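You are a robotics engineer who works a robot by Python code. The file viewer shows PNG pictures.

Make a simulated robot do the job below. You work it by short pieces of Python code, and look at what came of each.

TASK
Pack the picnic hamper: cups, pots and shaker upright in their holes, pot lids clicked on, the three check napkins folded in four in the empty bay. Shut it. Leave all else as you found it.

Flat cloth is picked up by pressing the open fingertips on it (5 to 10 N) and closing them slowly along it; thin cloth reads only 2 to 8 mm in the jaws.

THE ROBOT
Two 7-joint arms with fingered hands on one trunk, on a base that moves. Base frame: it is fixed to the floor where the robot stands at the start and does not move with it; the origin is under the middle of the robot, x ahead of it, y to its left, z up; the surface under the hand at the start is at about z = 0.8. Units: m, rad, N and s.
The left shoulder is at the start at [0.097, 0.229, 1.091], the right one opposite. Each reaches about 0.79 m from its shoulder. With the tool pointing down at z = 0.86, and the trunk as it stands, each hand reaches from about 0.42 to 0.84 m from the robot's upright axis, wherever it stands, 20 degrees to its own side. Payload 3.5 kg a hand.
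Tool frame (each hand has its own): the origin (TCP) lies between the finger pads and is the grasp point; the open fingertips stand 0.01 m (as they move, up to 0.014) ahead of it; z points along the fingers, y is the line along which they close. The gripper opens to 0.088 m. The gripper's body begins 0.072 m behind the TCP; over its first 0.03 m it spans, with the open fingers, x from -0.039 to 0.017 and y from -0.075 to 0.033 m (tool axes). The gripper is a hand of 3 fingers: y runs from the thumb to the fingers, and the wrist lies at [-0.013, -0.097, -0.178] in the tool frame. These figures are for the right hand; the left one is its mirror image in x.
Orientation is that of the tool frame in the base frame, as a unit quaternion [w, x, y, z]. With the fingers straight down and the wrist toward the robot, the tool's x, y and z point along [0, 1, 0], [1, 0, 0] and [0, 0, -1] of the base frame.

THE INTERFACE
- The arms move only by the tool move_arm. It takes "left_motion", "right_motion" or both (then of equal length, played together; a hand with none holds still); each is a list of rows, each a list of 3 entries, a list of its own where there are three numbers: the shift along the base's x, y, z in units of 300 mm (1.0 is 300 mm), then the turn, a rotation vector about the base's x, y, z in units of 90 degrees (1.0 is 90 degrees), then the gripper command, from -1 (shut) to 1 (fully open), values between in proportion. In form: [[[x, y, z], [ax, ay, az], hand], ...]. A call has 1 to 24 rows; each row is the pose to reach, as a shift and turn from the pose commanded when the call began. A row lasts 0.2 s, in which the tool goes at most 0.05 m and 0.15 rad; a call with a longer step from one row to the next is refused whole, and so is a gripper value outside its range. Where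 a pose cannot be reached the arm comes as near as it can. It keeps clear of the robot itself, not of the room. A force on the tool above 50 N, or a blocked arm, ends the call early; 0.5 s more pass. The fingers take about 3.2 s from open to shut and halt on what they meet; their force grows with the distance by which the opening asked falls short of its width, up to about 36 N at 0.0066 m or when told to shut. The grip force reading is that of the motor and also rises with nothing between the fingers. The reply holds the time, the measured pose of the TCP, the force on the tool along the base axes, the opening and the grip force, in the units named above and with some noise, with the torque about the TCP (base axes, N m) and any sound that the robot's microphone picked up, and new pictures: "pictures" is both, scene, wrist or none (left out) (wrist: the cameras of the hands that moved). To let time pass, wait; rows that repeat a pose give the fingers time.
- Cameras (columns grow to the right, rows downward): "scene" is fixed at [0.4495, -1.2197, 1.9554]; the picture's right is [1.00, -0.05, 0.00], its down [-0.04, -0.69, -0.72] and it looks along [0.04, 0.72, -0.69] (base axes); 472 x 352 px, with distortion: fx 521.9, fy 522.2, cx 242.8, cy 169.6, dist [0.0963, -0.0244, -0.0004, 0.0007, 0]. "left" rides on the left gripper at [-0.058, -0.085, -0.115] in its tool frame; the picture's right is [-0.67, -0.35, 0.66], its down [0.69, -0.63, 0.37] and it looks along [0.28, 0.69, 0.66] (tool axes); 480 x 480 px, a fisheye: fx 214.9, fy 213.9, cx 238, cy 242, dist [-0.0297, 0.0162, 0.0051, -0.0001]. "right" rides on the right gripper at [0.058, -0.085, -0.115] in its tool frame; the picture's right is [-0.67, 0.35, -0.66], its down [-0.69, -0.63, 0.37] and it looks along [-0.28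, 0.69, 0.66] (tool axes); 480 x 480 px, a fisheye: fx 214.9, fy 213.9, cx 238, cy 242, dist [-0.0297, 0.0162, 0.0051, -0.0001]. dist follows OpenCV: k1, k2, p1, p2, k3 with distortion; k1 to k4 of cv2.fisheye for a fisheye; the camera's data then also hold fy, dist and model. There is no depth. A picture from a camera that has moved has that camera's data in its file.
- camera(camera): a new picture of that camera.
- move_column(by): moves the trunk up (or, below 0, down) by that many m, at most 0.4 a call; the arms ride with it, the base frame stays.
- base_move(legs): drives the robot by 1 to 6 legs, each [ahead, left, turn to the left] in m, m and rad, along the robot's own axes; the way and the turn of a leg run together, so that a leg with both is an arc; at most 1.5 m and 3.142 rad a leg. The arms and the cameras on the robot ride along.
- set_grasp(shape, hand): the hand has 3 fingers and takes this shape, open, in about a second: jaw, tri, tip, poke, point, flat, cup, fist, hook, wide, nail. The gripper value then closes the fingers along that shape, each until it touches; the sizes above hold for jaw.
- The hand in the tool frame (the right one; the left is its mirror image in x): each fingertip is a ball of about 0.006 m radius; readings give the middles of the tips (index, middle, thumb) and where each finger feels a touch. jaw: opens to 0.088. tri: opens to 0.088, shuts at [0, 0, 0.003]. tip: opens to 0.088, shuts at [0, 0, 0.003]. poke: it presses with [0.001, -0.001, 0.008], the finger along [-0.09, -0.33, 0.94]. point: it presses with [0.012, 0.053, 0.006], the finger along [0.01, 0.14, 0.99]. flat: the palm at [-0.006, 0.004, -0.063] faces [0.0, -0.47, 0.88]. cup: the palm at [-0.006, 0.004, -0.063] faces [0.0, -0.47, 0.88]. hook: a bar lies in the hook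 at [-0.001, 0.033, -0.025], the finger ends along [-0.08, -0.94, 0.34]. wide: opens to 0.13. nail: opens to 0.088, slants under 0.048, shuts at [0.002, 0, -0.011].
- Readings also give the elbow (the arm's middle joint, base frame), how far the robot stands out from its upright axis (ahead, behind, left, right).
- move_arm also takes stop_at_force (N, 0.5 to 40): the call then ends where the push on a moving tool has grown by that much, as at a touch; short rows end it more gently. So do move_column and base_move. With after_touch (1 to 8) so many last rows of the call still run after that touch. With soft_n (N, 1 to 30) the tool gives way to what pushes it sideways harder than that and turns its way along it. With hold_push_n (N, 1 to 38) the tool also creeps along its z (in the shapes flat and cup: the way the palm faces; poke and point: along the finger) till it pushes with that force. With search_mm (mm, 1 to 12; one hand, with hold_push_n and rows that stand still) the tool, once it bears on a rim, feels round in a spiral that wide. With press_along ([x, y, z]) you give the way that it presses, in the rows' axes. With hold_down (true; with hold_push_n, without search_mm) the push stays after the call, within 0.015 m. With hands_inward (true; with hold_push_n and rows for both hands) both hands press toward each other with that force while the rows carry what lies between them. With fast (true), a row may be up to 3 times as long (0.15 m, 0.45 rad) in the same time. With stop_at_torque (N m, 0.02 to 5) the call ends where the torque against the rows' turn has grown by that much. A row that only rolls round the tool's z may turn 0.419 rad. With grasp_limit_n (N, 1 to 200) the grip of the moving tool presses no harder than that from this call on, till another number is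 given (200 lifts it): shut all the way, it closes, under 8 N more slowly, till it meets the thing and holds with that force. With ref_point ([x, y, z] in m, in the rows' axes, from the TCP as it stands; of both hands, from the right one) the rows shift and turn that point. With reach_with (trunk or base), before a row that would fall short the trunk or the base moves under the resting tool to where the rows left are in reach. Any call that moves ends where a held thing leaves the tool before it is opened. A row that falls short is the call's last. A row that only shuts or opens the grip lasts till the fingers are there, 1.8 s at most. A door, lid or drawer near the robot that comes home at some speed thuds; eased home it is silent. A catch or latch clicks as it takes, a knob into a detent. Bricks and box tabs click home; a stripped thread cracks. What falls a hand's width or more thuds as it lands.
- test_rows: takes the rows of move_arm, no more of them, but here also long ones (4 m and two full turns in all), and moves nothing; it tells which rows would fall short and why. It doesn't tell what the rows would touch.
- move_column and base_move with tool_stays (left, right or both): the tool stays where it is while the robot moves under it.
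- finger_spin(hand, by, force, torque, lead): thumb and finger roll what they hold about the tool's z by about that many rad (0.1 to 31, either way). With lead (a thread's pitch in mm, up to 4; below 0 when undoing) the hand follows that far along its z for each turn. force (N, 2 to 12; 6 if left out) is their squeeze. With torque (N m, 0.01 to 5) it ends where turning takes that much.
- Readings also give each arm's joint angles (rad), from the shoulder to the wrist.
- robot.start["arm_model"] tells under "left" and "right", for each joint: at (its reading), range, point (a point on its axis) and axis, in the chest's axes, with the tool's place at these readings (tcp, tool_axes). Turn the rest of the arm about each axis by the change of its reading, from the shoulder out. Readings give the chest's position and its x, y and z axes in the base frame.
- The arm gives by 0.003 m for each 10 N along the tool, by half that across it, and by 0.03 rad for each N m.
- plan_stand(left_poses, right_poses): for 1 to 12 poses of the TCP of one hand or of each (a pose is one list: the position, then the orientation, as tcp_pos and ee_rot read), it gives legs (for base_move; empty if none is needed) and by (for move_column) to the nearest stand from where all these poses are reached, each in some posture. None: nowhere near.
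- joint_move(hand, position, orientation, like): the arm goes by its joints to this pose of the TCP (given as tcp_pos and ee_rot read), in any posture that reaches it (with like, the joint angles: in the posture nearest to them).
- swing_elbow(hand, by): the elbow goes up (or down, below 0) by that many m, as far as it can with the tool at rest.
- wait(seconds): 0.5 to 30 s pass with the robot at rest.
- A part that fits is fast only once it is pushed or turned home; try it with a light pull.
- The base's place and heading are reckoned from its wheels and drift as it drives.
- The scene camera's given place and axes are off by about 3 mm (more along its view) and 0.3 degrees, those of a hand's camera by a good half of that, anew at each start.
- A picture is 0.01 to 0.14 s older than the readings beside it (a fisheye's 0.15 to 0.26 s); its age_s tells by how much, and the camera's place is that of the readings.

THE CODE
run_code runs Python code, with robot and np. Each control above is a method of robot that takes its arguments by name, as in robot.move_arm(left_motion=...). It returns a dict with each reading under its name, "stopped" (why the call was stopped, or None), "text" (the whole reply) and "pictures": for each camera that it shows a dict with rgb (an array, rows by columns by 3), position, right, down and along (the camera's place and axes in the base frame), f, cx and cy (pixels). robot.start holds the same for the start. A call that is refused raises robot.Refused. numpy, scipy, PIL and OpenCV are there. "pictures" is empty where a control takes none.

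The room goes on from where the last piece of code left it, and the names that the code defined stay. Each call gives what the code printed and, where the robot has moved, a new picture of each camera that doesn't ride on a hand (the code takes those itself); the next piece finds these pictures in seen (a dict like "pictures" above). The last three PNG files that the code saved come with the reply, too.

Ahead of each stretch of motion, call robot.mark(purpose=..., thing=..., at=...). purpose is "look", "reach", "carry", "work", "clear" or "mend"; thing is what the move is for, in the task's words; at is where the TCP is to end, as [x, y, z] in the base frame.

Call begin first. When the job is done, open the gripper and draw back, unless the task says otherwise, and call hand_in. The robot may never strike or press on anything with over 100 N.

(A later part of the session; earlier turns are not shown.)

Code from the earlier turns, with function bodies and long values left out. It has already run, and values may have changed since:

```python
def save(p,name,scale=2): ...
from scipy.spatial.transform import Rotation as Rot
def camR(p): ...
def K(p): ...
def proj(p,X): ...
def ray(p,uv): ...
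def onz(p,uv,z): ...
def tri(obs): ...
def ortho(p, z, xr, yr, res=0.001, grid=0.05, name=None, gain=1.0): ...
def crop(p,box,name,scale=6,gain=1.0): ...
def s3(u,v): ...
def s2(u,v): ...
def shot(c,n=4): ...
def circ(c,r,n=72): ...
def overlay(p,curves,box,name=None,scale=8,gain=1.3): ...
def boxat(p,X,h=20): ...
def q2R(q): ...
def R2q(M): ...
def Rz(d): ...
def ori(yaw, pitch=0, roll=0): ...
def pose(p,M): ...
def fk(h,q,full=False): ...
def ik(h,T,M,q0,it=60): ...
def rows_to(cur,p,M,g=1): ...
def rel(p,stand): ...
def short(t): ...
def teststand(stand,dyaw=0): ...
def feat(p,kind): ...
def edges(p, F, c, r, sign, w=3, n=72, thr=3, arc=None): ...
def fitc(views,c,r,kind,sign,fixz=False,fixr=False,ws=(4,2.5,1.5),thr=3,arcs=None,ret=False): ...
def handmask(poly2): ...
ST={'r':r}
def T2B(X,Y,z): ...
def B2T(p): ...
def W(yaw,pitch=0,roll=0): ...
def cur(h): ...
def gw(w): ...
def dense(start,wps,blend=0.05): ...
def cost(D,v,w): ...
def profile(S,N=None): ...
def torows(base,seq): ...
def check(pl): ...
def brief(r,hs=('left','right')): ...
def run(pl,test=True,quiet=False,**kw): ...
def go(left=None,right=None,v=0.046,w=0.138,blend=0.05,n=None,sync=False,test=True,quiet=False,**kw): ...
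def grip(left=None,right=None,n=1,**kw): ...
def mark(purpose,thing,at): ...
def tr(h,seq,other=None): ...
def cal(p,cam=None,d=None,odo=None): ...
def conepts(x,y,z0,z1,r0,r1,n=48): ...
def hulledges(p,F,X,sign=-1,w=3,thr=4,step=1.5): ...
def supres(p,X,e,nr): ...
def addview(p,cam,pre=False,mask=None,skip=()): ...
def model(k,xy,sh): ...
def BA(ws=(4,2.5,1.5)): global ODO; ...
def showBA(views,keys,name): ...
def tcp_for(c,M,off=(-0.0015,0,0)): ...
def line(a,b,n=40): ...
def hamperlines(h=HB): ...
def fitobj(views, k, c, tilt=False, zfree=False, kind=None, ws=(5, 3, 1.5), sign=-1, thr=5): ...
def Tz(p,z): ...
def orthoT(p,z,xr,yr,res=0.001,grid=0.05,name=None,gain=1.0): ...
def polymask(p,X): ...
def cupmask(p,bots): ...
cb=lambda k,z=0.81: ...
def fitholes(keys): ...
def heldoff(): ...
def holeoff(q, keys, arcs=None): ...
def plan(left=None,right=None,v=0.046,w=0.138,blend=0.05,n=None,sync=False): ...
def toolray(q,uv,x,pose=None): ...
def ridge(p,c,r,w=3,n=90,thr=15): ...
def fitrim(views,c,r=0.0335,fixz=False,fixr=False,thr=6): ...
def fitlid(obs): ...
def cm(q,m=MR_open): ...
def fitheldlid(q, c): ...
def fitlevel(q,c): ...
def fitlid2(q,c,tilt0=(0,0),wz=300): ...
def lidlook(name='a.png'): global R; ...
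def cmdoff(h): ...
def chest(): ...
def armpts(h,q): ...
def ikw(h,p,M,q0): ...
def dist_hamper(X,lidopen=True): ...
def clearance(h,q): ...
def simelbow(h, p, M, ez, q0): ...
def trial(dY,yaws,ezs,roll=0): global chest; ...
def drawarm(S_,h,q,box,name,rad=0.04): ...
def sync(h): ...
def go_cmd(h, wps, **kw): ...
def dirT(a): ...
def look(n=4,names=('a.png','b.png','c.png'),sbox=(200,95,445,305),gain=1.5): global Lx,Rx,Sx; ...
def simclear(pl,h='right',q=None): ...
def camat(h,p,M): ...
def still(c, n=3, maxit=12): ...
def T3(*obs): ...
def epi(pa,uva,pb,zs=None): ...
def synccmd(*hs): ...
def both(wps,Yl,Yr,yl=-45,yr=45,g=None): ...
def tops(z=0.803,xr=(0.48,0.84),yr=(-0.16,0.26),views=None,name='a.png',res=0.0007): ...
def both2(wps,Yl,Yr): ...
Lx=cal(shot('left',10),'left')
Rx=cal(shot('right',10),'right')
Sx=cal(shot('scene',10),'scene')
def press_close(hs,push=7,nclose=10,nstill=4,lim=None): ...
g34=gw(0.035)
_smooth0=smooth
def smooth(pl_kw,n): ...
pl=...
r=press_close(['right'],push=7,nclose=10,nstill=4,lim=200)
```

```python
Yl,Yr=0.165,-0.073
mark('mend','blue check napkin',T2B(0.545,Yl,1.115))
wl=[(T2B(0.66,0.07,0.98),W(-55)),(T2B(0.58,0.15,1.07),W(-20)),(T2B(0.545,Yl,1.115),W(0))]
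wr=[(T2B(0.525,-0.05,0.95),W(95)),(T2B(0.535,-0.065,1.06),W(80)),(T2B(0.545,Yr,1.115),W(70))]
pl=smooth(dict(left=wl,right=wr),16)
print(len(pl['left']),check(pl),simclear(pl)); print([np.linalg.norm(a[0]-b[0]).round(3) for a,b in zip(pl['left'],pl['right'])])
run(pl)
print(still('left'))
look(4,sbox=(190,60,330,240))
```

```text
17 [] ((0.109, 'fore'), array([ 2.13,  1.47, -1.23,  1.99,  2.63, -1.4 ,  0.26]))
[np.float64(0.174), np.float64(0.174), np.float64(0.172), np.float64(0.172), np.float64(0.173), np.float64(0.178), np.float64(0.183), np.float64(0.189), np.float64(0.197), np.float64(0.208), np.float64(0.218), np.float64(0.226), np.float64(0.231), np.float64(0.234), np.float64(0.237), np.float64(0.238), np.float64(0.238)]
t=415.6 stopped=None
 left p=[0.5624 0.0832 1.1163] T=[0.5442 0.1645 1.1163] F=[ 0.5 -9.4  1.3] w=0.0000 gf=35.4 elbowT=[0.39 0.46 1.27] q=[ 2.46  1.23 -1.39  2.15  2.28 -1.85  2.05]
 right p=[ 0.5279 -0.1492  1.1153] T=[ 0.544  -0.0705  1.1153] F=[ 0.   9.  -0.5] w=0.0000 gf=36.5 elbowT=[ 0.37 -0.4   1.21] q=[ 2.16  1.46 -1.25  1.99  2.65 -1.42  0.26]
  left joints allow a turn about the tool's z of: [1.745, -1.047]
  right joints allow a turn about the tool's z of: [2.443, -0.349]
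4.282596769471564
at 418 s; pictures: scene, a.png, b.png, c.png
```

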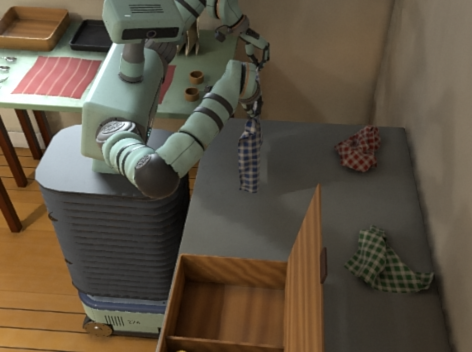

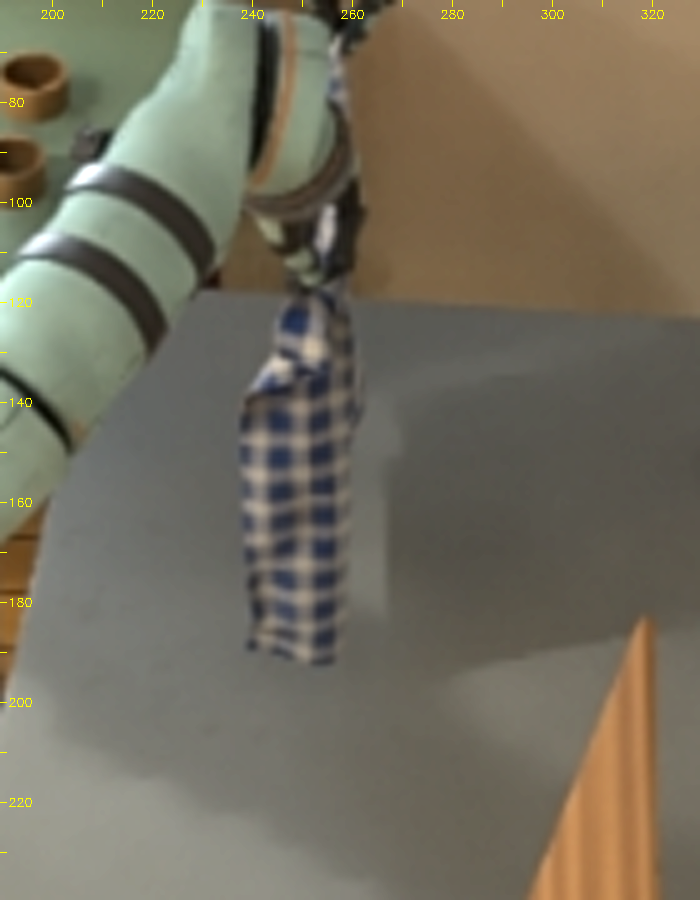

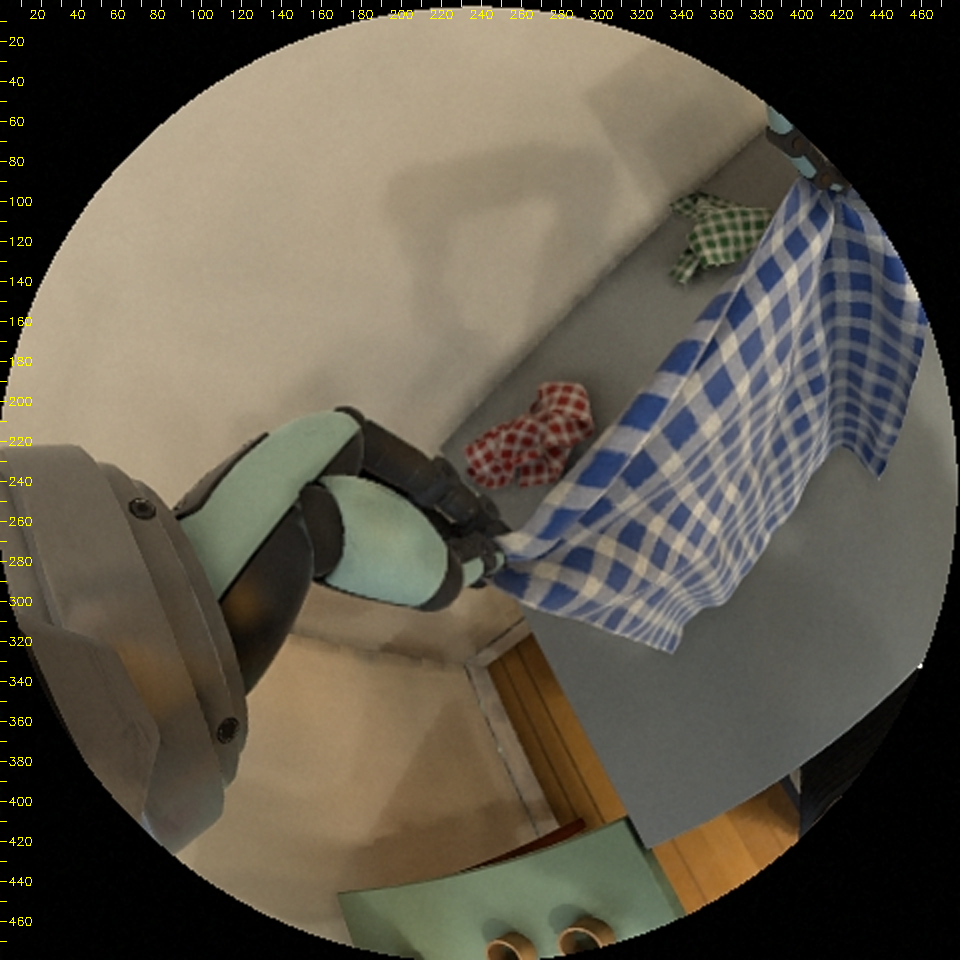

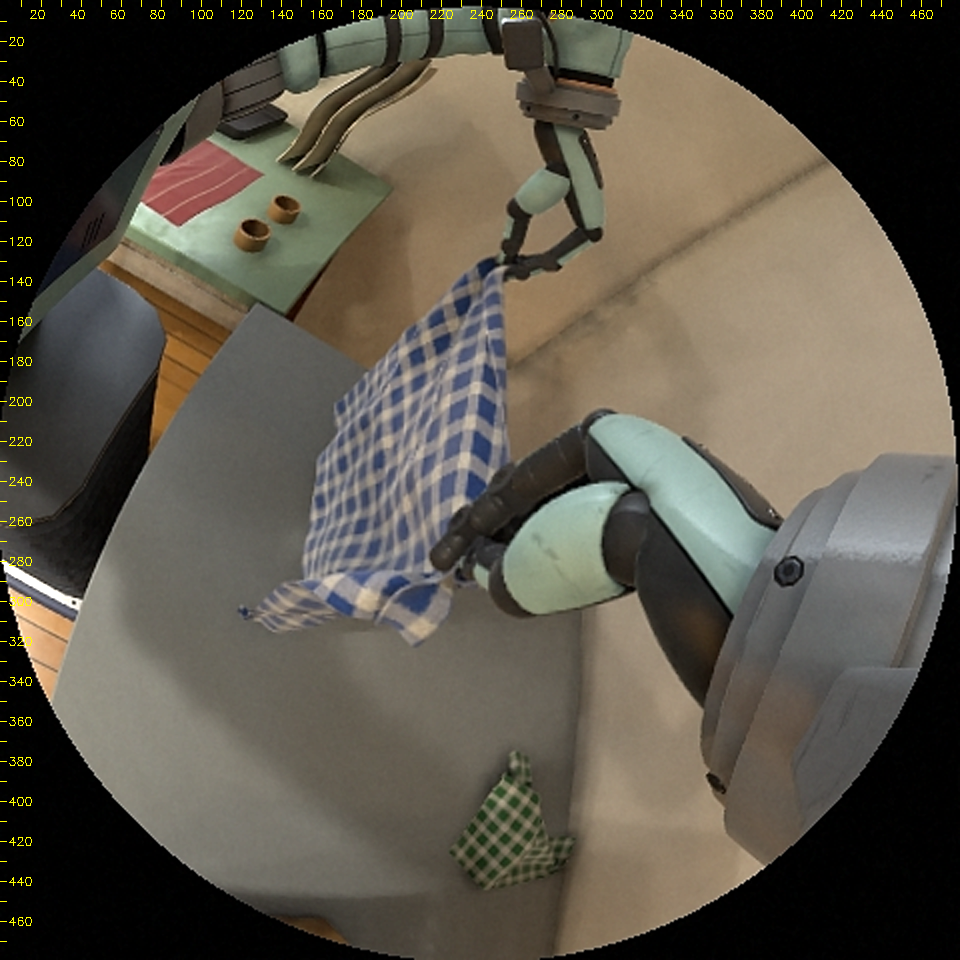

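```python
print('left hem',T3((Lx,(337,325)),(Rx,(168,208))))
print('right hem corner',T3((Lx,(439,239)),(Sx,(239.5,189.5))),T3((Lx,(439,239)),(Rx,(120,305))))
print('flap fold',T3((Lx,(418,222)),(Sx,(256,192))))
print(ST['r']['right_fingertips'],ST['r']['left_fingertips'])
crop(Rx,(100,230,280,340),'a.png',6,1.5)
crop(Lx,(360,60,480,250),'b.png',5,1.5)
crop(Lx,(220,220,350,340),'c.png',7,1.5)
```

```text
left hem (array([0.538 , 0.1796, 0.8418]), [0.003, 0.003])
right hem corner (array([ 0.5152, -0.0654,  0.8341]), [0.0011, 0.0011]) (array([ 0.5152, -0.0632,  0.8388]), [0.0003, 0.0003])
flap fold (array([ 0.567 , -0.0657,  0.8292]), [0.0036, 0.0036])
[[0.005, 0.0018, 0.0001], [-0.0114, 0.0112, 0.0052], [-0.0037, 0.0076, -0.0032]] [[-0.006, 0.0059, 0.0034], [0.0105, 0.0013, 0.0014], [-0.0001, 0.0033, -0.0008]]
at 418 s; pictures: a.png, b.png, c.png
```

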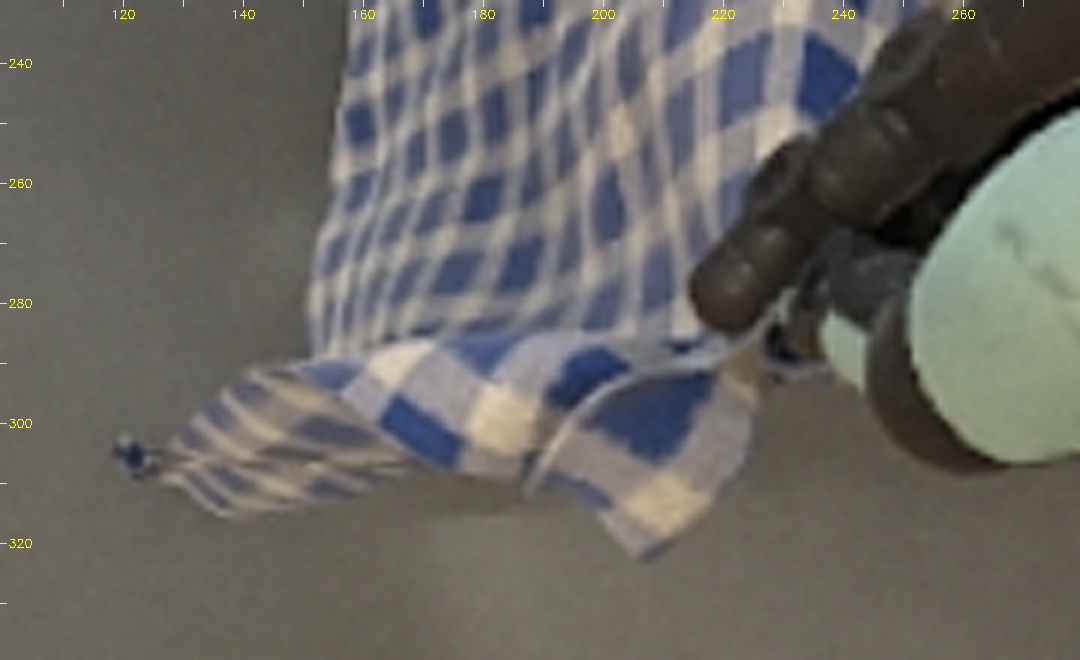

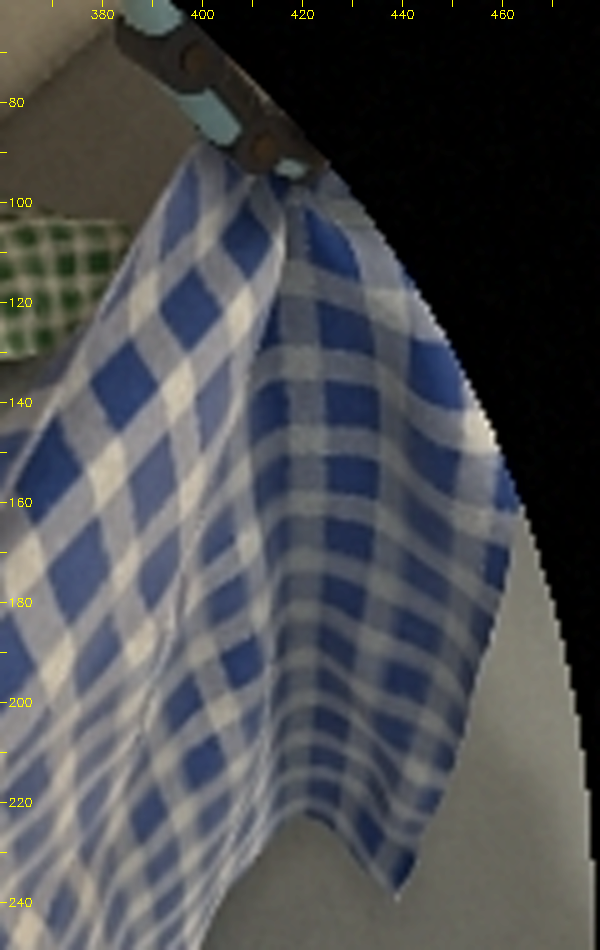

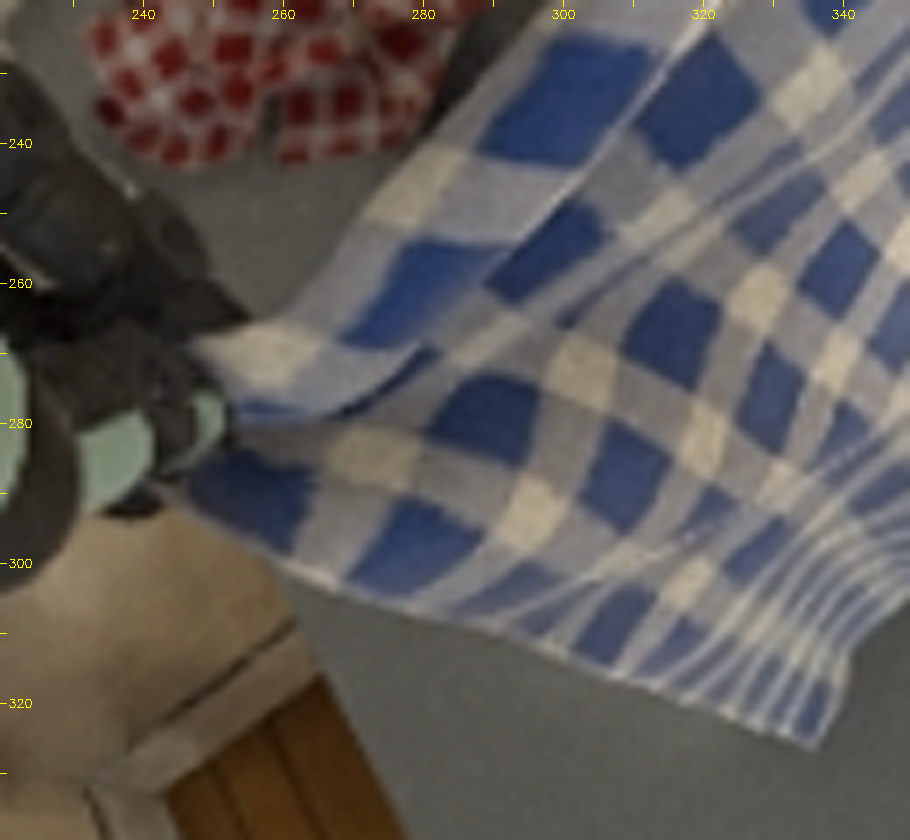

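```python
def two(wps,sp):
    # (X, Ymid, z, yawL, yawR)
    return dict(left=[(T2B(x,y+sp/2,z),W(a)) for x,y,z,a,b in wps],right=[(T2B(x,y-sp/2,z),W(b)) for x,y,z,a,b in wps])
synccmd('left','right')
mark('mend','blue check napkin',T2B(0.75,0.165,0.862))
pl=smooth(two([(0.47,0.005,1.097,0,80)],0.226),10)
print(check(pl),simclear(pl))
pl2=two([(0.47,0.005,1.097,0,80),(0.50,0.03,1.076,0,85),(0.555,0.05,1.048,0,90),(0.635,0.05,0.98,0,90),(0.71,0.05,0.905,0,85),(0.75,0.05,0.862,0,80)],0.226)
print(tr('right',pl2['right']),tr('left',pl2['left']))
```

```text
[] ((0.204, 'upper'), array([ 2.09,  1.72, -1.18,  2.21,  2.83, -1.42,  0.06]))
ok ok
at 418 s; pictures: scene
```

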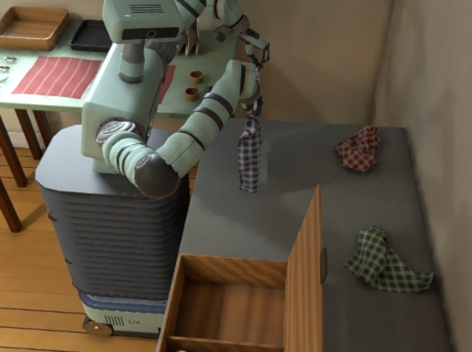

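```python
run(pl)
print(still('left'))
pl=smooth(two([(0.50,0.03,1.076,0,85),(0.555,0.05,1.048,0,90),(0.635,0.05,0.98,0,90)],0.226),12)
print(check(pl),simclear(pl))
run(pl)
look(4,sbox=(190,90,340,240))
```

```text
t=419.9 stopped=None
 left p=[0.4822 0.0486 1.0966] T=[0.4699 0.1185 1.0966] F=[ 1.2 -0.1  0.5] w=0.0000 gf=35.7 elbowT=[0.38 0.42 1.3 ] q=[ 2.62  1.08 -1.42  2.3   2.39 -1.82  2.33]
 right p=[ 0.4504 -0.1739  1.097 ] T=[ 0.471  -0.1062  1.097 ] F=[ 0.4 -0.9 -0.3] w=0.0000 gf=36.2 elbowT=[ 0.31 -0.43  1.19] q=[ 2.08  1.71 -1.15  2.22  2.81 -1.41  0.09]
  left joints allow a turn about the tool's z of: [1.92, 0.0]
  right joints allow a turn about the tool's z of: [2.269, 0.0]
7.492723959134802
[] ((0.129, 'fore'), array([ 1.79,  1.21, -1.28,  1.69,  2.59, -1.34, -0.39]))
t=428.7 stopped=None
 left p=[0.6521 0.0688 0.9805] T=[0.6351 0.1633 0.9805] F=[-1.   0.7  0.7] w=0.0000 gf=35.9 elbowT=[0.45 0.45 1.19] q=[ 2.07  1.11 -1.48  2.09  1.74 -1.6   1.98]
 right p=[ 0.6185 -0.1549  0.9801] T=[ 0.6345 -0.0629  0.9801] F=[0.9 0.7 0. ] w=0.0000 gf=36.0 elbowT=[ 0.44 -0.37  1.14] q=[ 1.8   1.22 -1.29  1.71  2.59 -1.33 -0.38]
  left joints allow a turn about the tool's z of: [2.269, -1.396]
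  right joints allow a turn about the tool's z of: [3.142, -0.524]
at 429 s; pictures: scene, a.png, b.png, c.png
```

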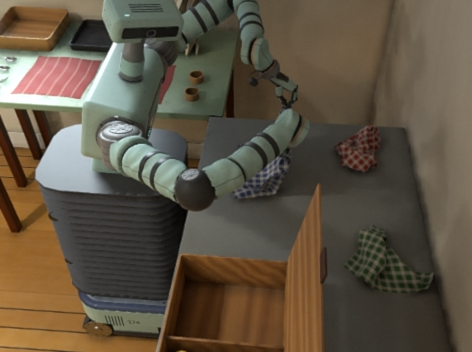

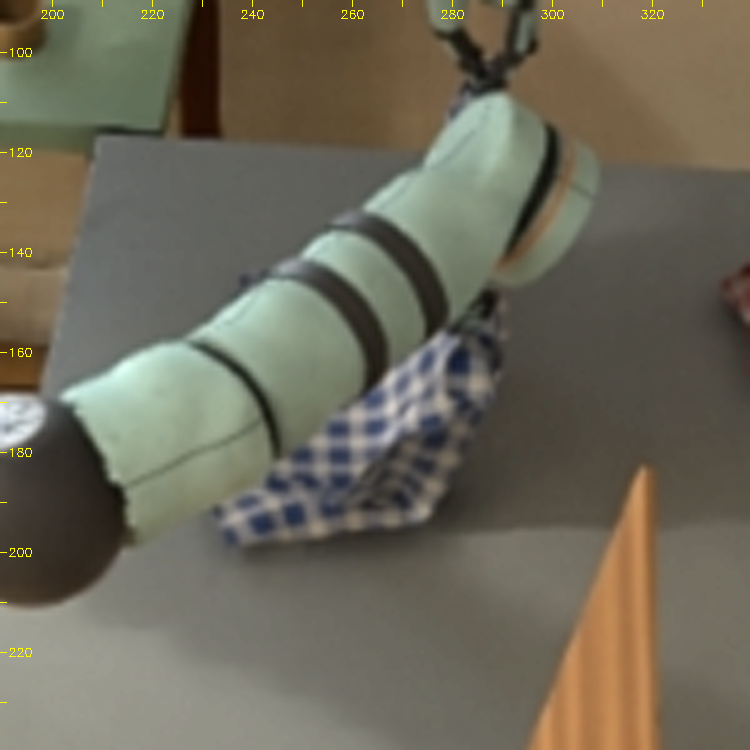

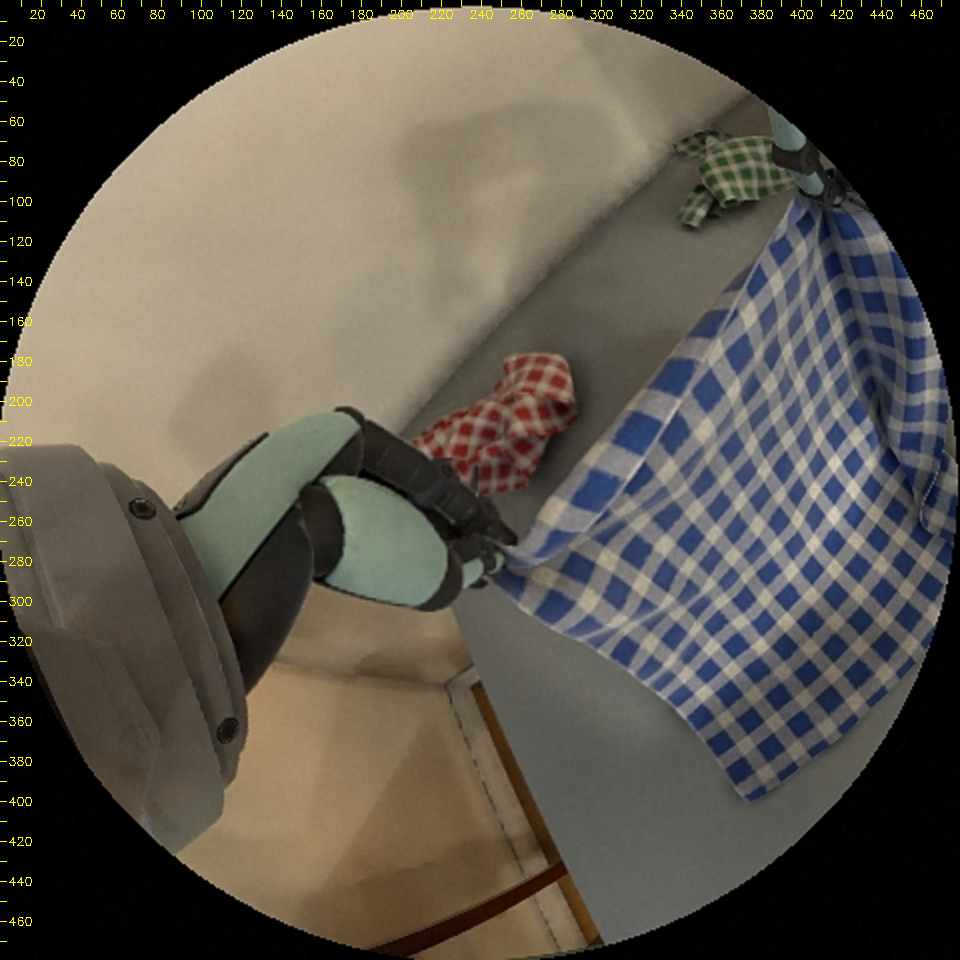

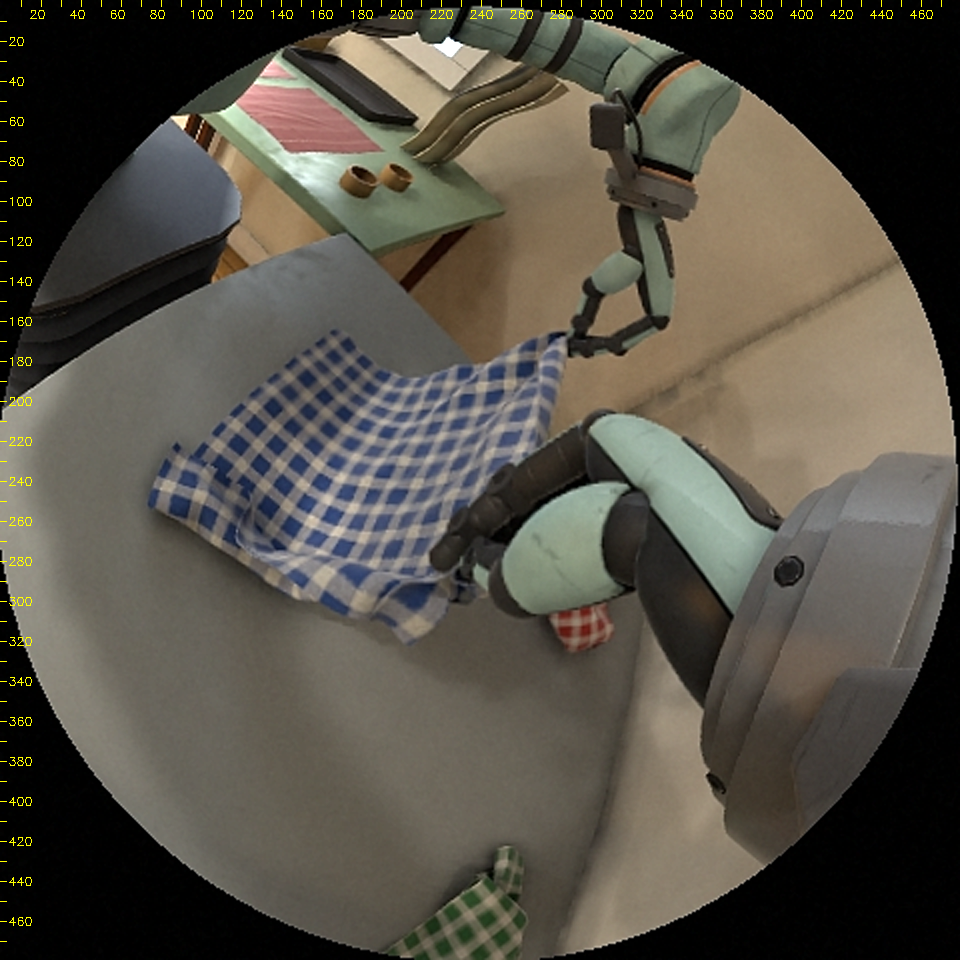

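```python
pl=smooth(two([(0.705,0.05,0.91,0,88),(0.748,0.05,0.862,0,82)],0.226),8)
print(check(pl),simclear(pl))
run(pl)
look(3,names=(None,None,None))
tops(z=0.803,xr=(0.44,0.84),yr=(-0.18,0.24),name='a.png',res=0.0006)
crop(Lx,(200,40,480,440),'b.png',3,1.5)
crop(Rx,(0,120,320,400),'c.png',3,1.5)
```

```text
[] ((0.098, 'fore'), array([ 1.63,  0.89, -1.33,  1.15,  2.49, -1.25, -0.64]))
t=431.2 stopped=None
 left p=[0.7635 0.0512 0.8618] T=[0.7478 0.1622 0.8618] F=[ 1.5 -1.6  1.4] w=0.0000 gf=36.4 elbowT=[0.5  0.41 1.1 ] q=[ 1.77  0.87 -1.5   1.63  1.4  -1.33  1.7 ]
 right p=[ 0.7305 -0.1719  0.8618] T=[ 0.7478 -0.0633  0.8618] F=[-0.2 -0.1  0.1] w=0.0000 gf=36.4 elbowT=[ 0.49 -0.3   1.07] q=[ 1.63  0.9  -1.33  1.17  2.48 -1.24 -0.64]
  left joints allow a turn about the tool's z of: [2.094, -1.571]
  right joints allow a turn about the tool's z of: [3.142, -0.698]
at 431 s; pictures: scene, a.png, b.png, c.png
```

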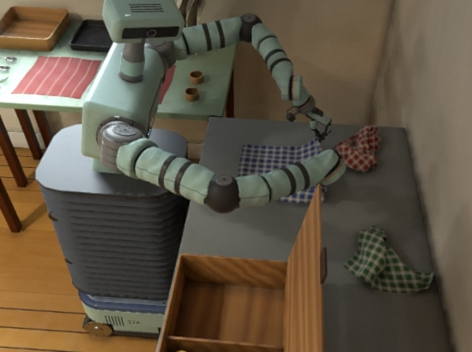

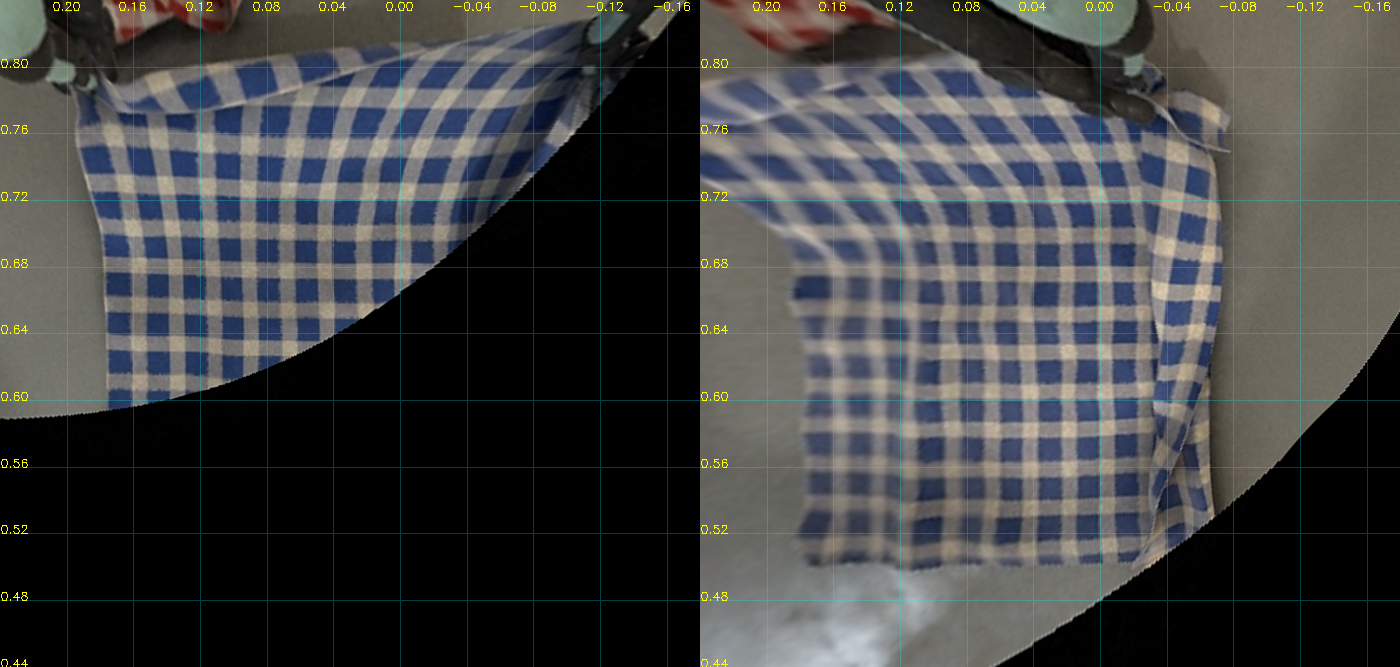

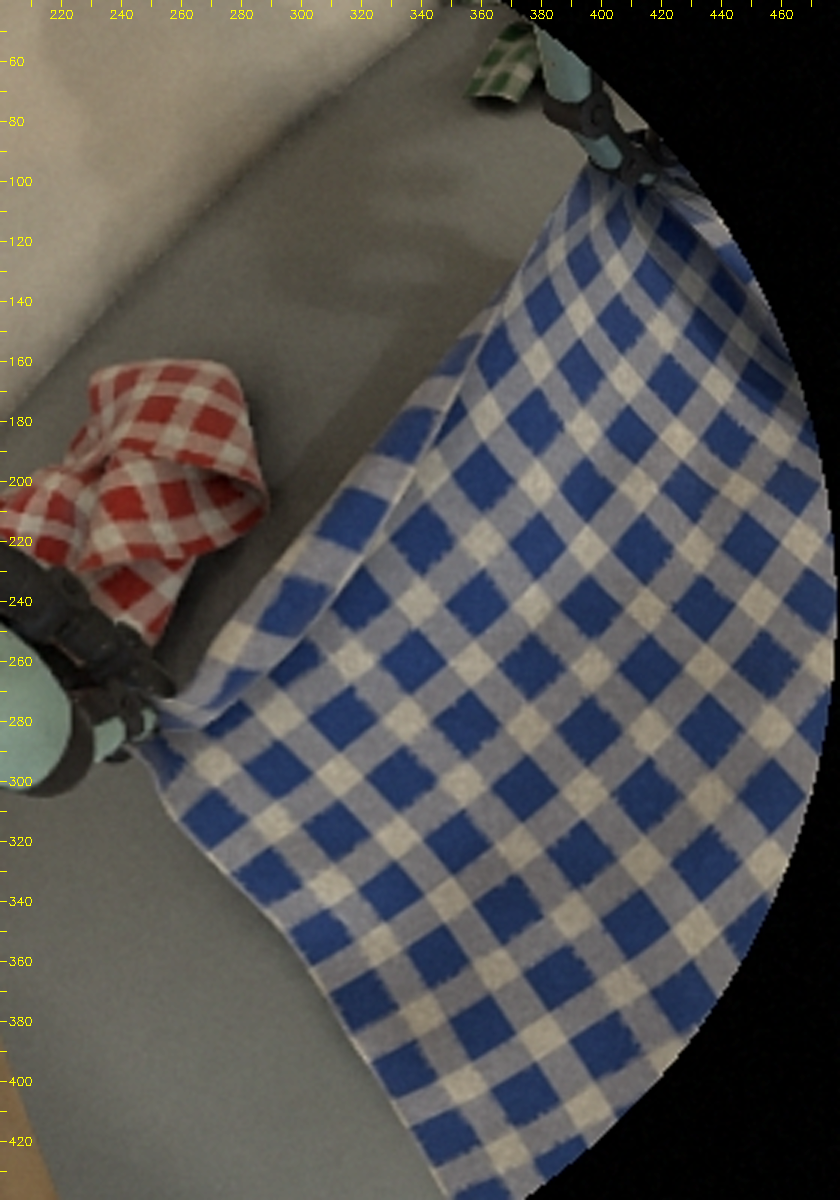

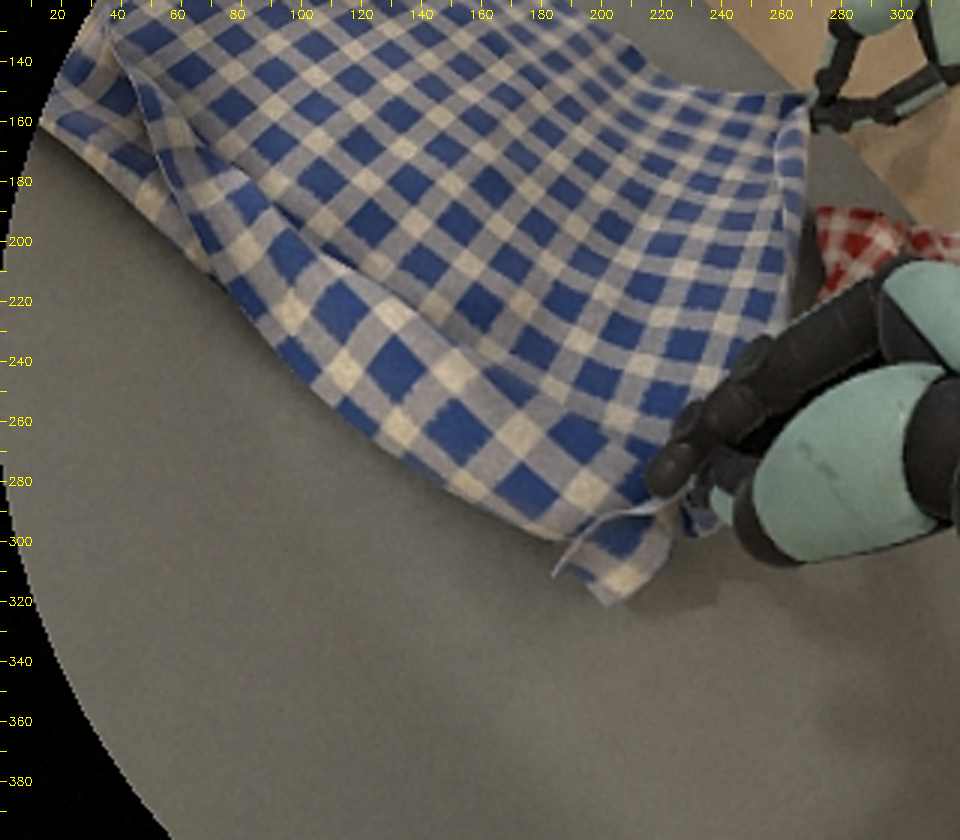

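```python
mark('clear','blue check napkin',T2B(0.748,0.165,0.862))
grip(left=g34,right=g34)
print(still('right'))
look(4,names=(None,None,None))
tops(z=0.803,xr=(0.44,0.86),yr=(-0.18,0.24),name='a.png',res=0.0006)
crop(Lx,(200,40,480,440),'b.png',3,1.5)
crop(Rx,(0,120,320,400),'c.png',3,1.5)
```

```text
t=432.5 stopped=None
 left p=[0.7635 0.0514 0.8618] T=[0.7478 0.1624 0.8618] F=[ 1.4 -0.8  0.6] w=0.0353 gf=0.0 elbowT=[0.5  0.41 1.1 ] q=[ 1.77  0.88 -1.5   1.64  1.4  -1.33  1.7 ]
 right p=[ 0.7308 -0.1724  0.8621] T=[ 0.7481 -0.0638  0.8621] F=[-0.4 -0.6  0.3] w=0.0364 gf=0.1 elbowT=[ 0.49 -0.3   1.07] q=[ 1.63  0.9  -1.33  1.17  2.49 -1.24 -0.64]
  left_mean force: [1.36, -1.17, 0.9]
  right_mean force: [-0.21, -0.35, 0.11]
  left joints allow a turn about the tool's z of: [2.094, -1.571]
  right joints allow a turn about the tool's z of: [3.142, -0.698]
8.759896357677103
at 433 s; pictures: scene, a.png, b.png, c.png
```

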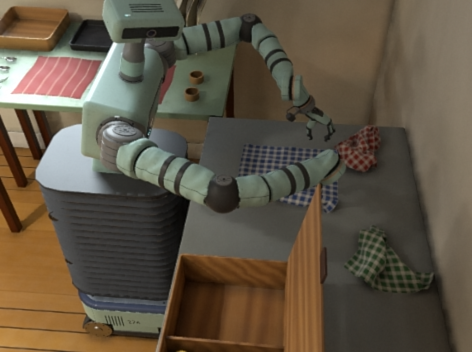

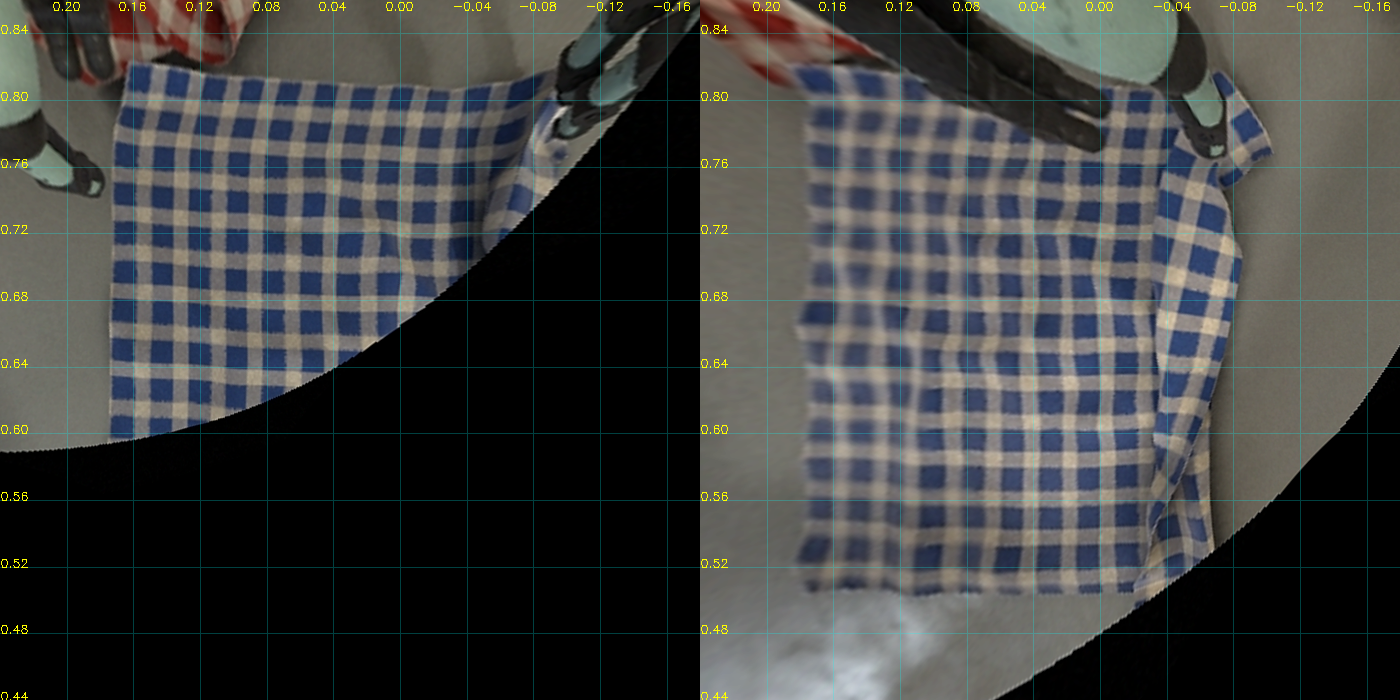

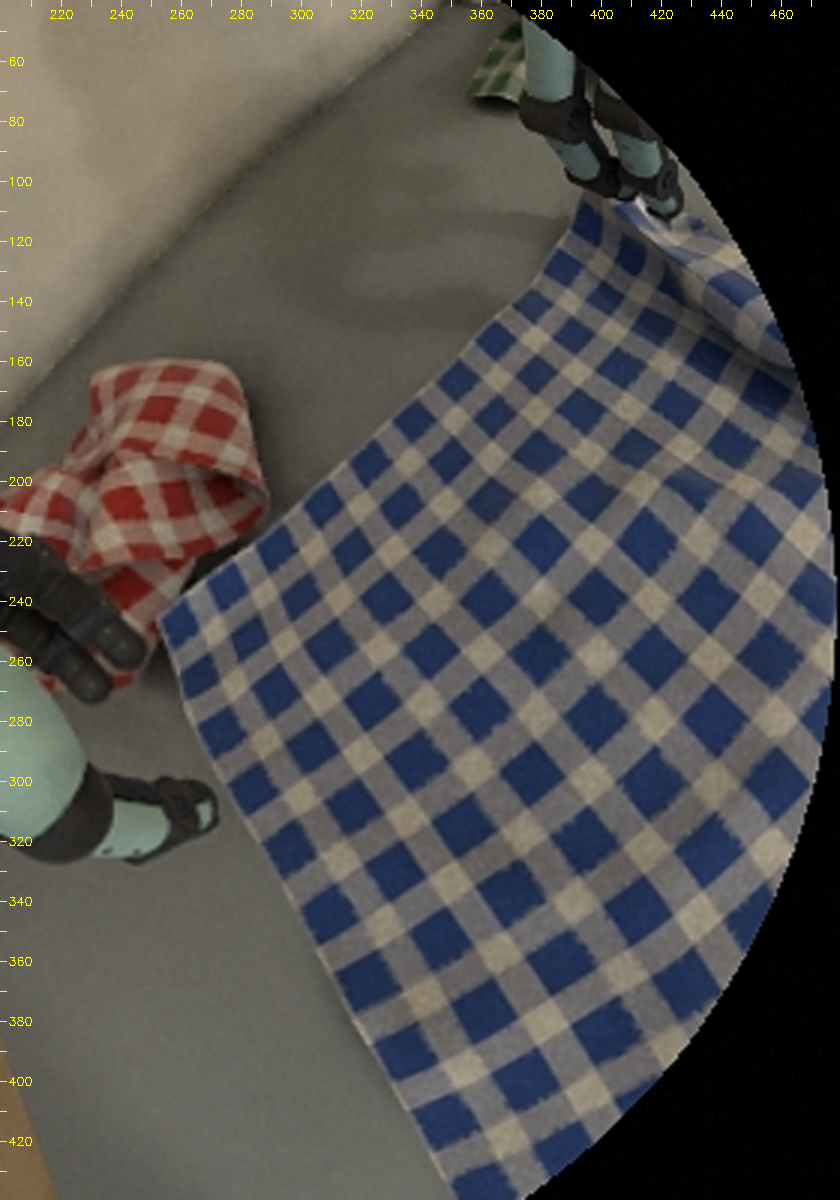

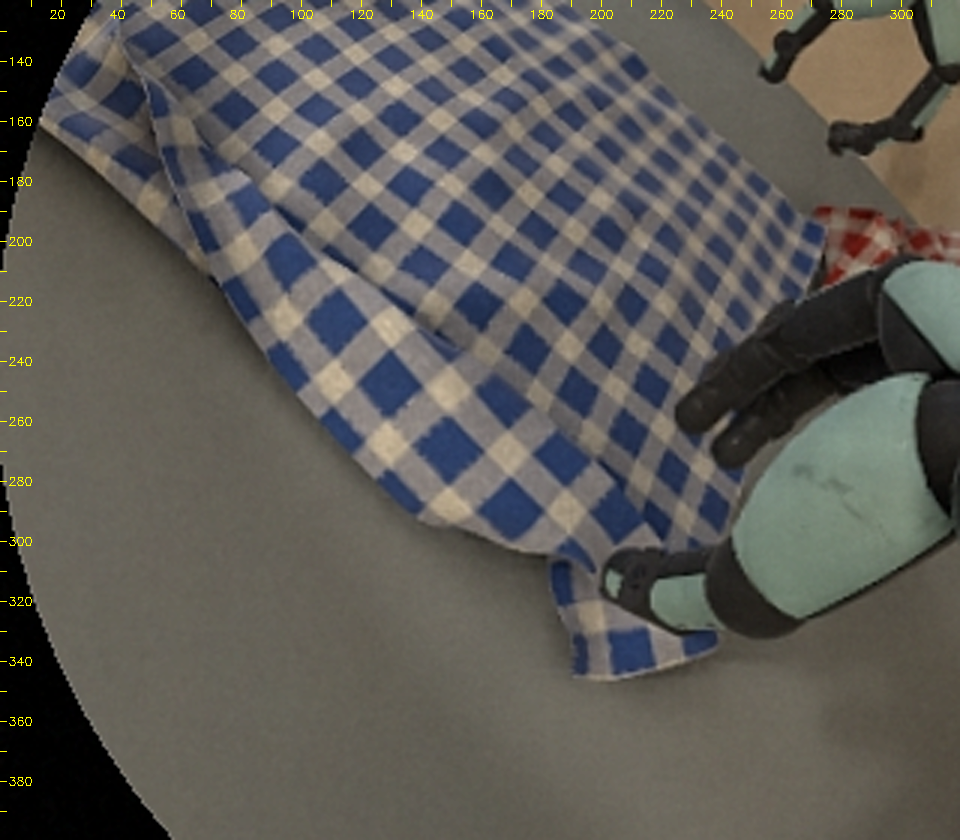

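```python
mark('work','blue check napkin',T2B(0.585,-0.14,0.814))
pl=plan(left=[(T2B(0.61,0.145,0.85),W(-20,1.5),g34),(T2B(0.595,0.145,0.8105),W(-20,1.5),g34)],
        right=[(T2B(0.60,0.012,0.855),W(88,1.5),g34),(T2B(0.585,0.016,0.8145),W(90,1.5),g34)],v=0.04)
print(check(pl),simclear(pl))
run(pl)
look(3,names=(None,None,None))
tops(z=0.803,xr=(0.44,0.86),yr=(-0.18,0.24),name='a.png',res=0.0006)
crop(Rx,(0,160,340,480),'c.png',3,1.5)
```

```text
[] ((0.099, 'fore'), array([ 1.59,  1.01, -1.47,  1.89,  2.04, -0.8 , -0.32]))
t=434.6 stopped=None
 left p=[0.6094 0.0572 0.811 ] T=[0.5945 0.1456 0.811 ] F=[-0.5 -0.4  5.5] w=0.0350 gf=0.1 elbowT=[0.47 0.47 1.07] q=[ 1.62  1.03 -1.55  2.24  1.07 -1.34  1.86]
 right p=[ 0.5804 -0.0697  0.8149] T=[0.5844 0.0158 0.8149] F=[ 0.1 -0.2  0.8] w=0.0360 gf=0.0 elbowT=[ 0.48 -0.34  1.07] q=[ 1.59  1.02 -1.46  1.91  2.02 -0.81 -0.29]
  left joints allow a turn about the tool's z of: [0.698, -0.873]
  right joints allow a turn about the tool's z of: [0.349, -1.92]
at 435 s; pictures: scene, a.png, c.png
```

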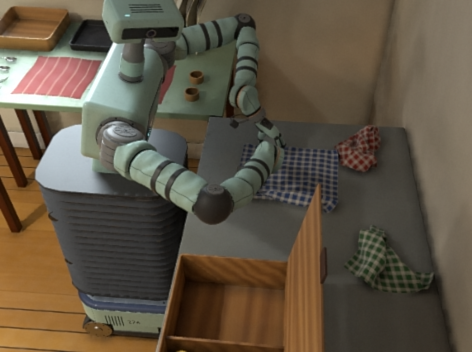

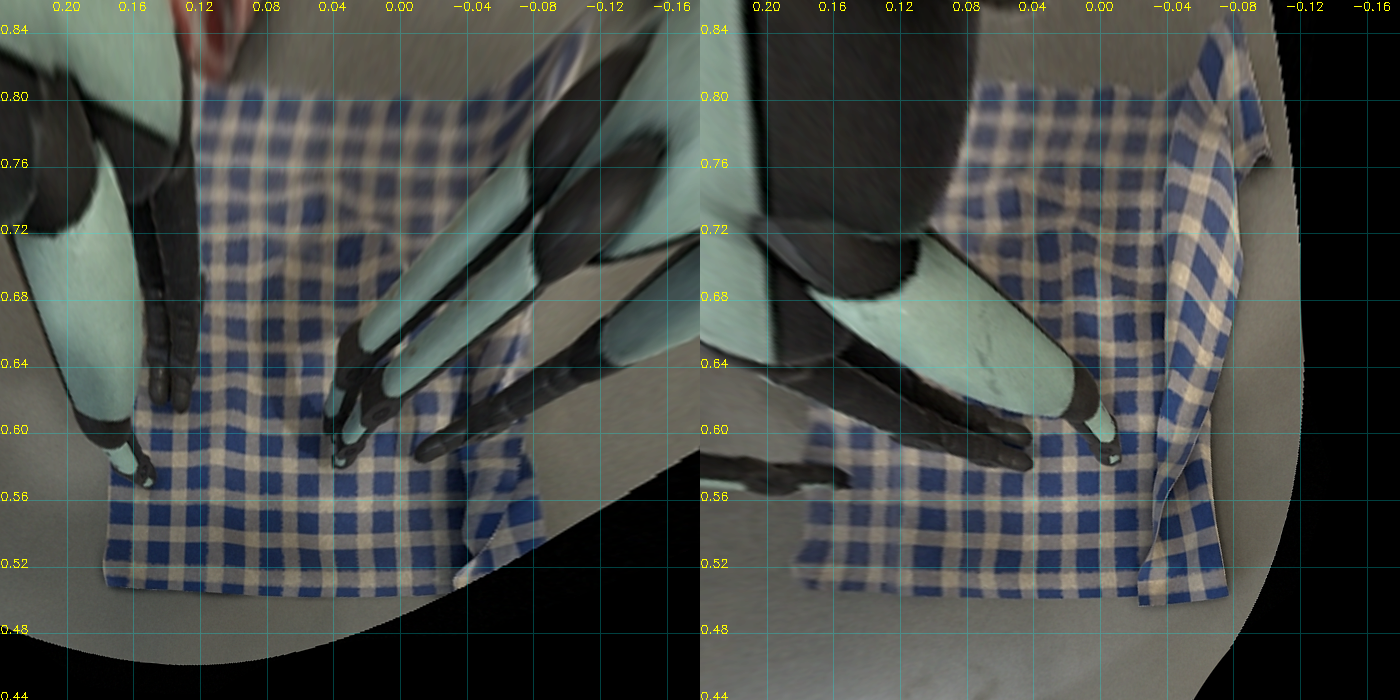

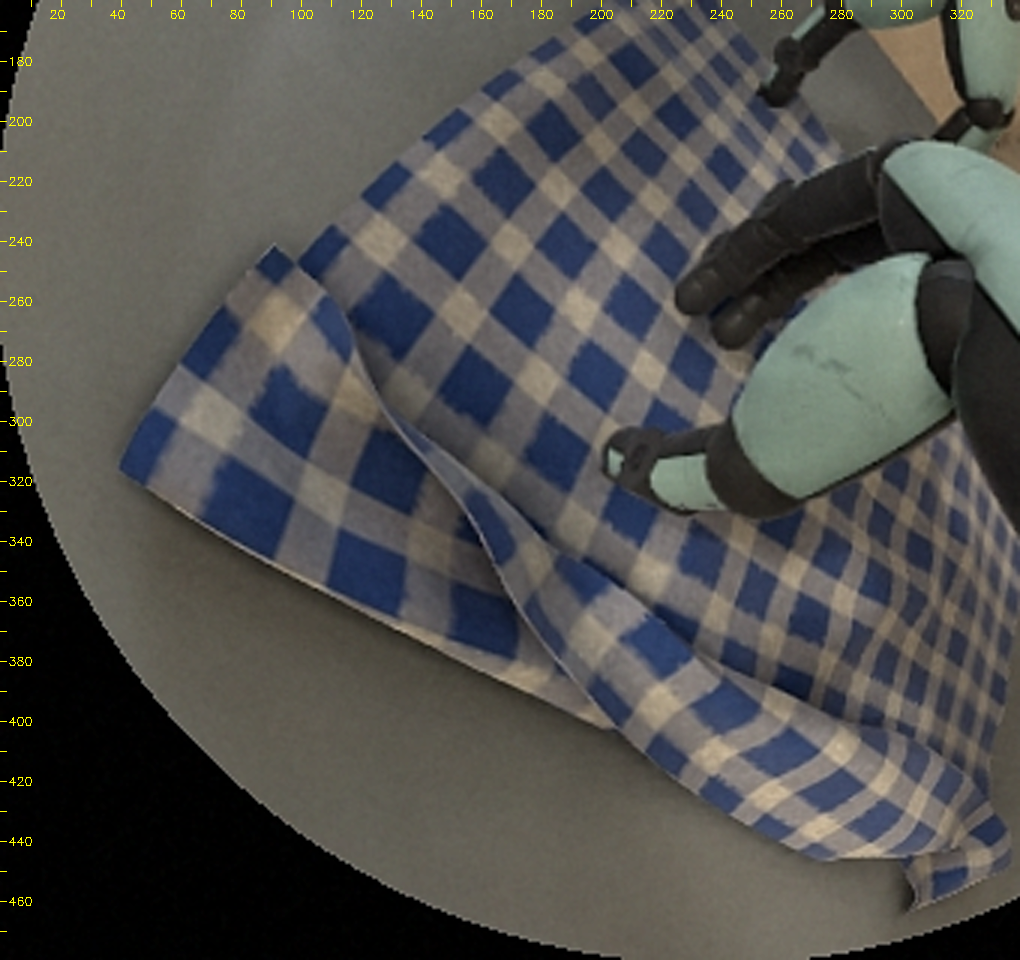

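```python
pl=plan(right=[(T2B(0.585,-0.06,0.815),W(88,1.5)),(T2B(0.585,-0.145,0.8155),W(80,1.5)),(T2B(0.60,-0.16,0.84),W(75,1.5))],v=0.02,blend=0.015)
print(len(pl['right']),check(pl),simclear(pl))
run(pl)
look(3,names=(None,None,None))
tops(z=0.803,xr=(0.44,0.86),yr=(-0.18,0.24),name='a.png',res=0.0006)
crop(Rx,(60,60,400,400),'c.png',3,1.5)
```

```text
12 [] ((0.072, 'fore'), array([ 1.42,  1.5 , -1.35,  1.95,  2.31, -0.86, -0.58]))
t=437.6 stopped=None
 right p=[ 0.5699 -0.2468  0.8399] T=[ 0.5998 -0.1609  0.8399] F=[-1.2  1.  -0.9] w=0.0360 gf=0.1 elbowT=[ 0.37 -0.44  1.1 ] q=[ 1.41  1.5  -1.33  1.96  2.31 -0.87 -0.57]
  right joints allow a turn about the tool's z of: [0.349, -1.396]
at 438 s; pictures: scene, a.png, c.png
```

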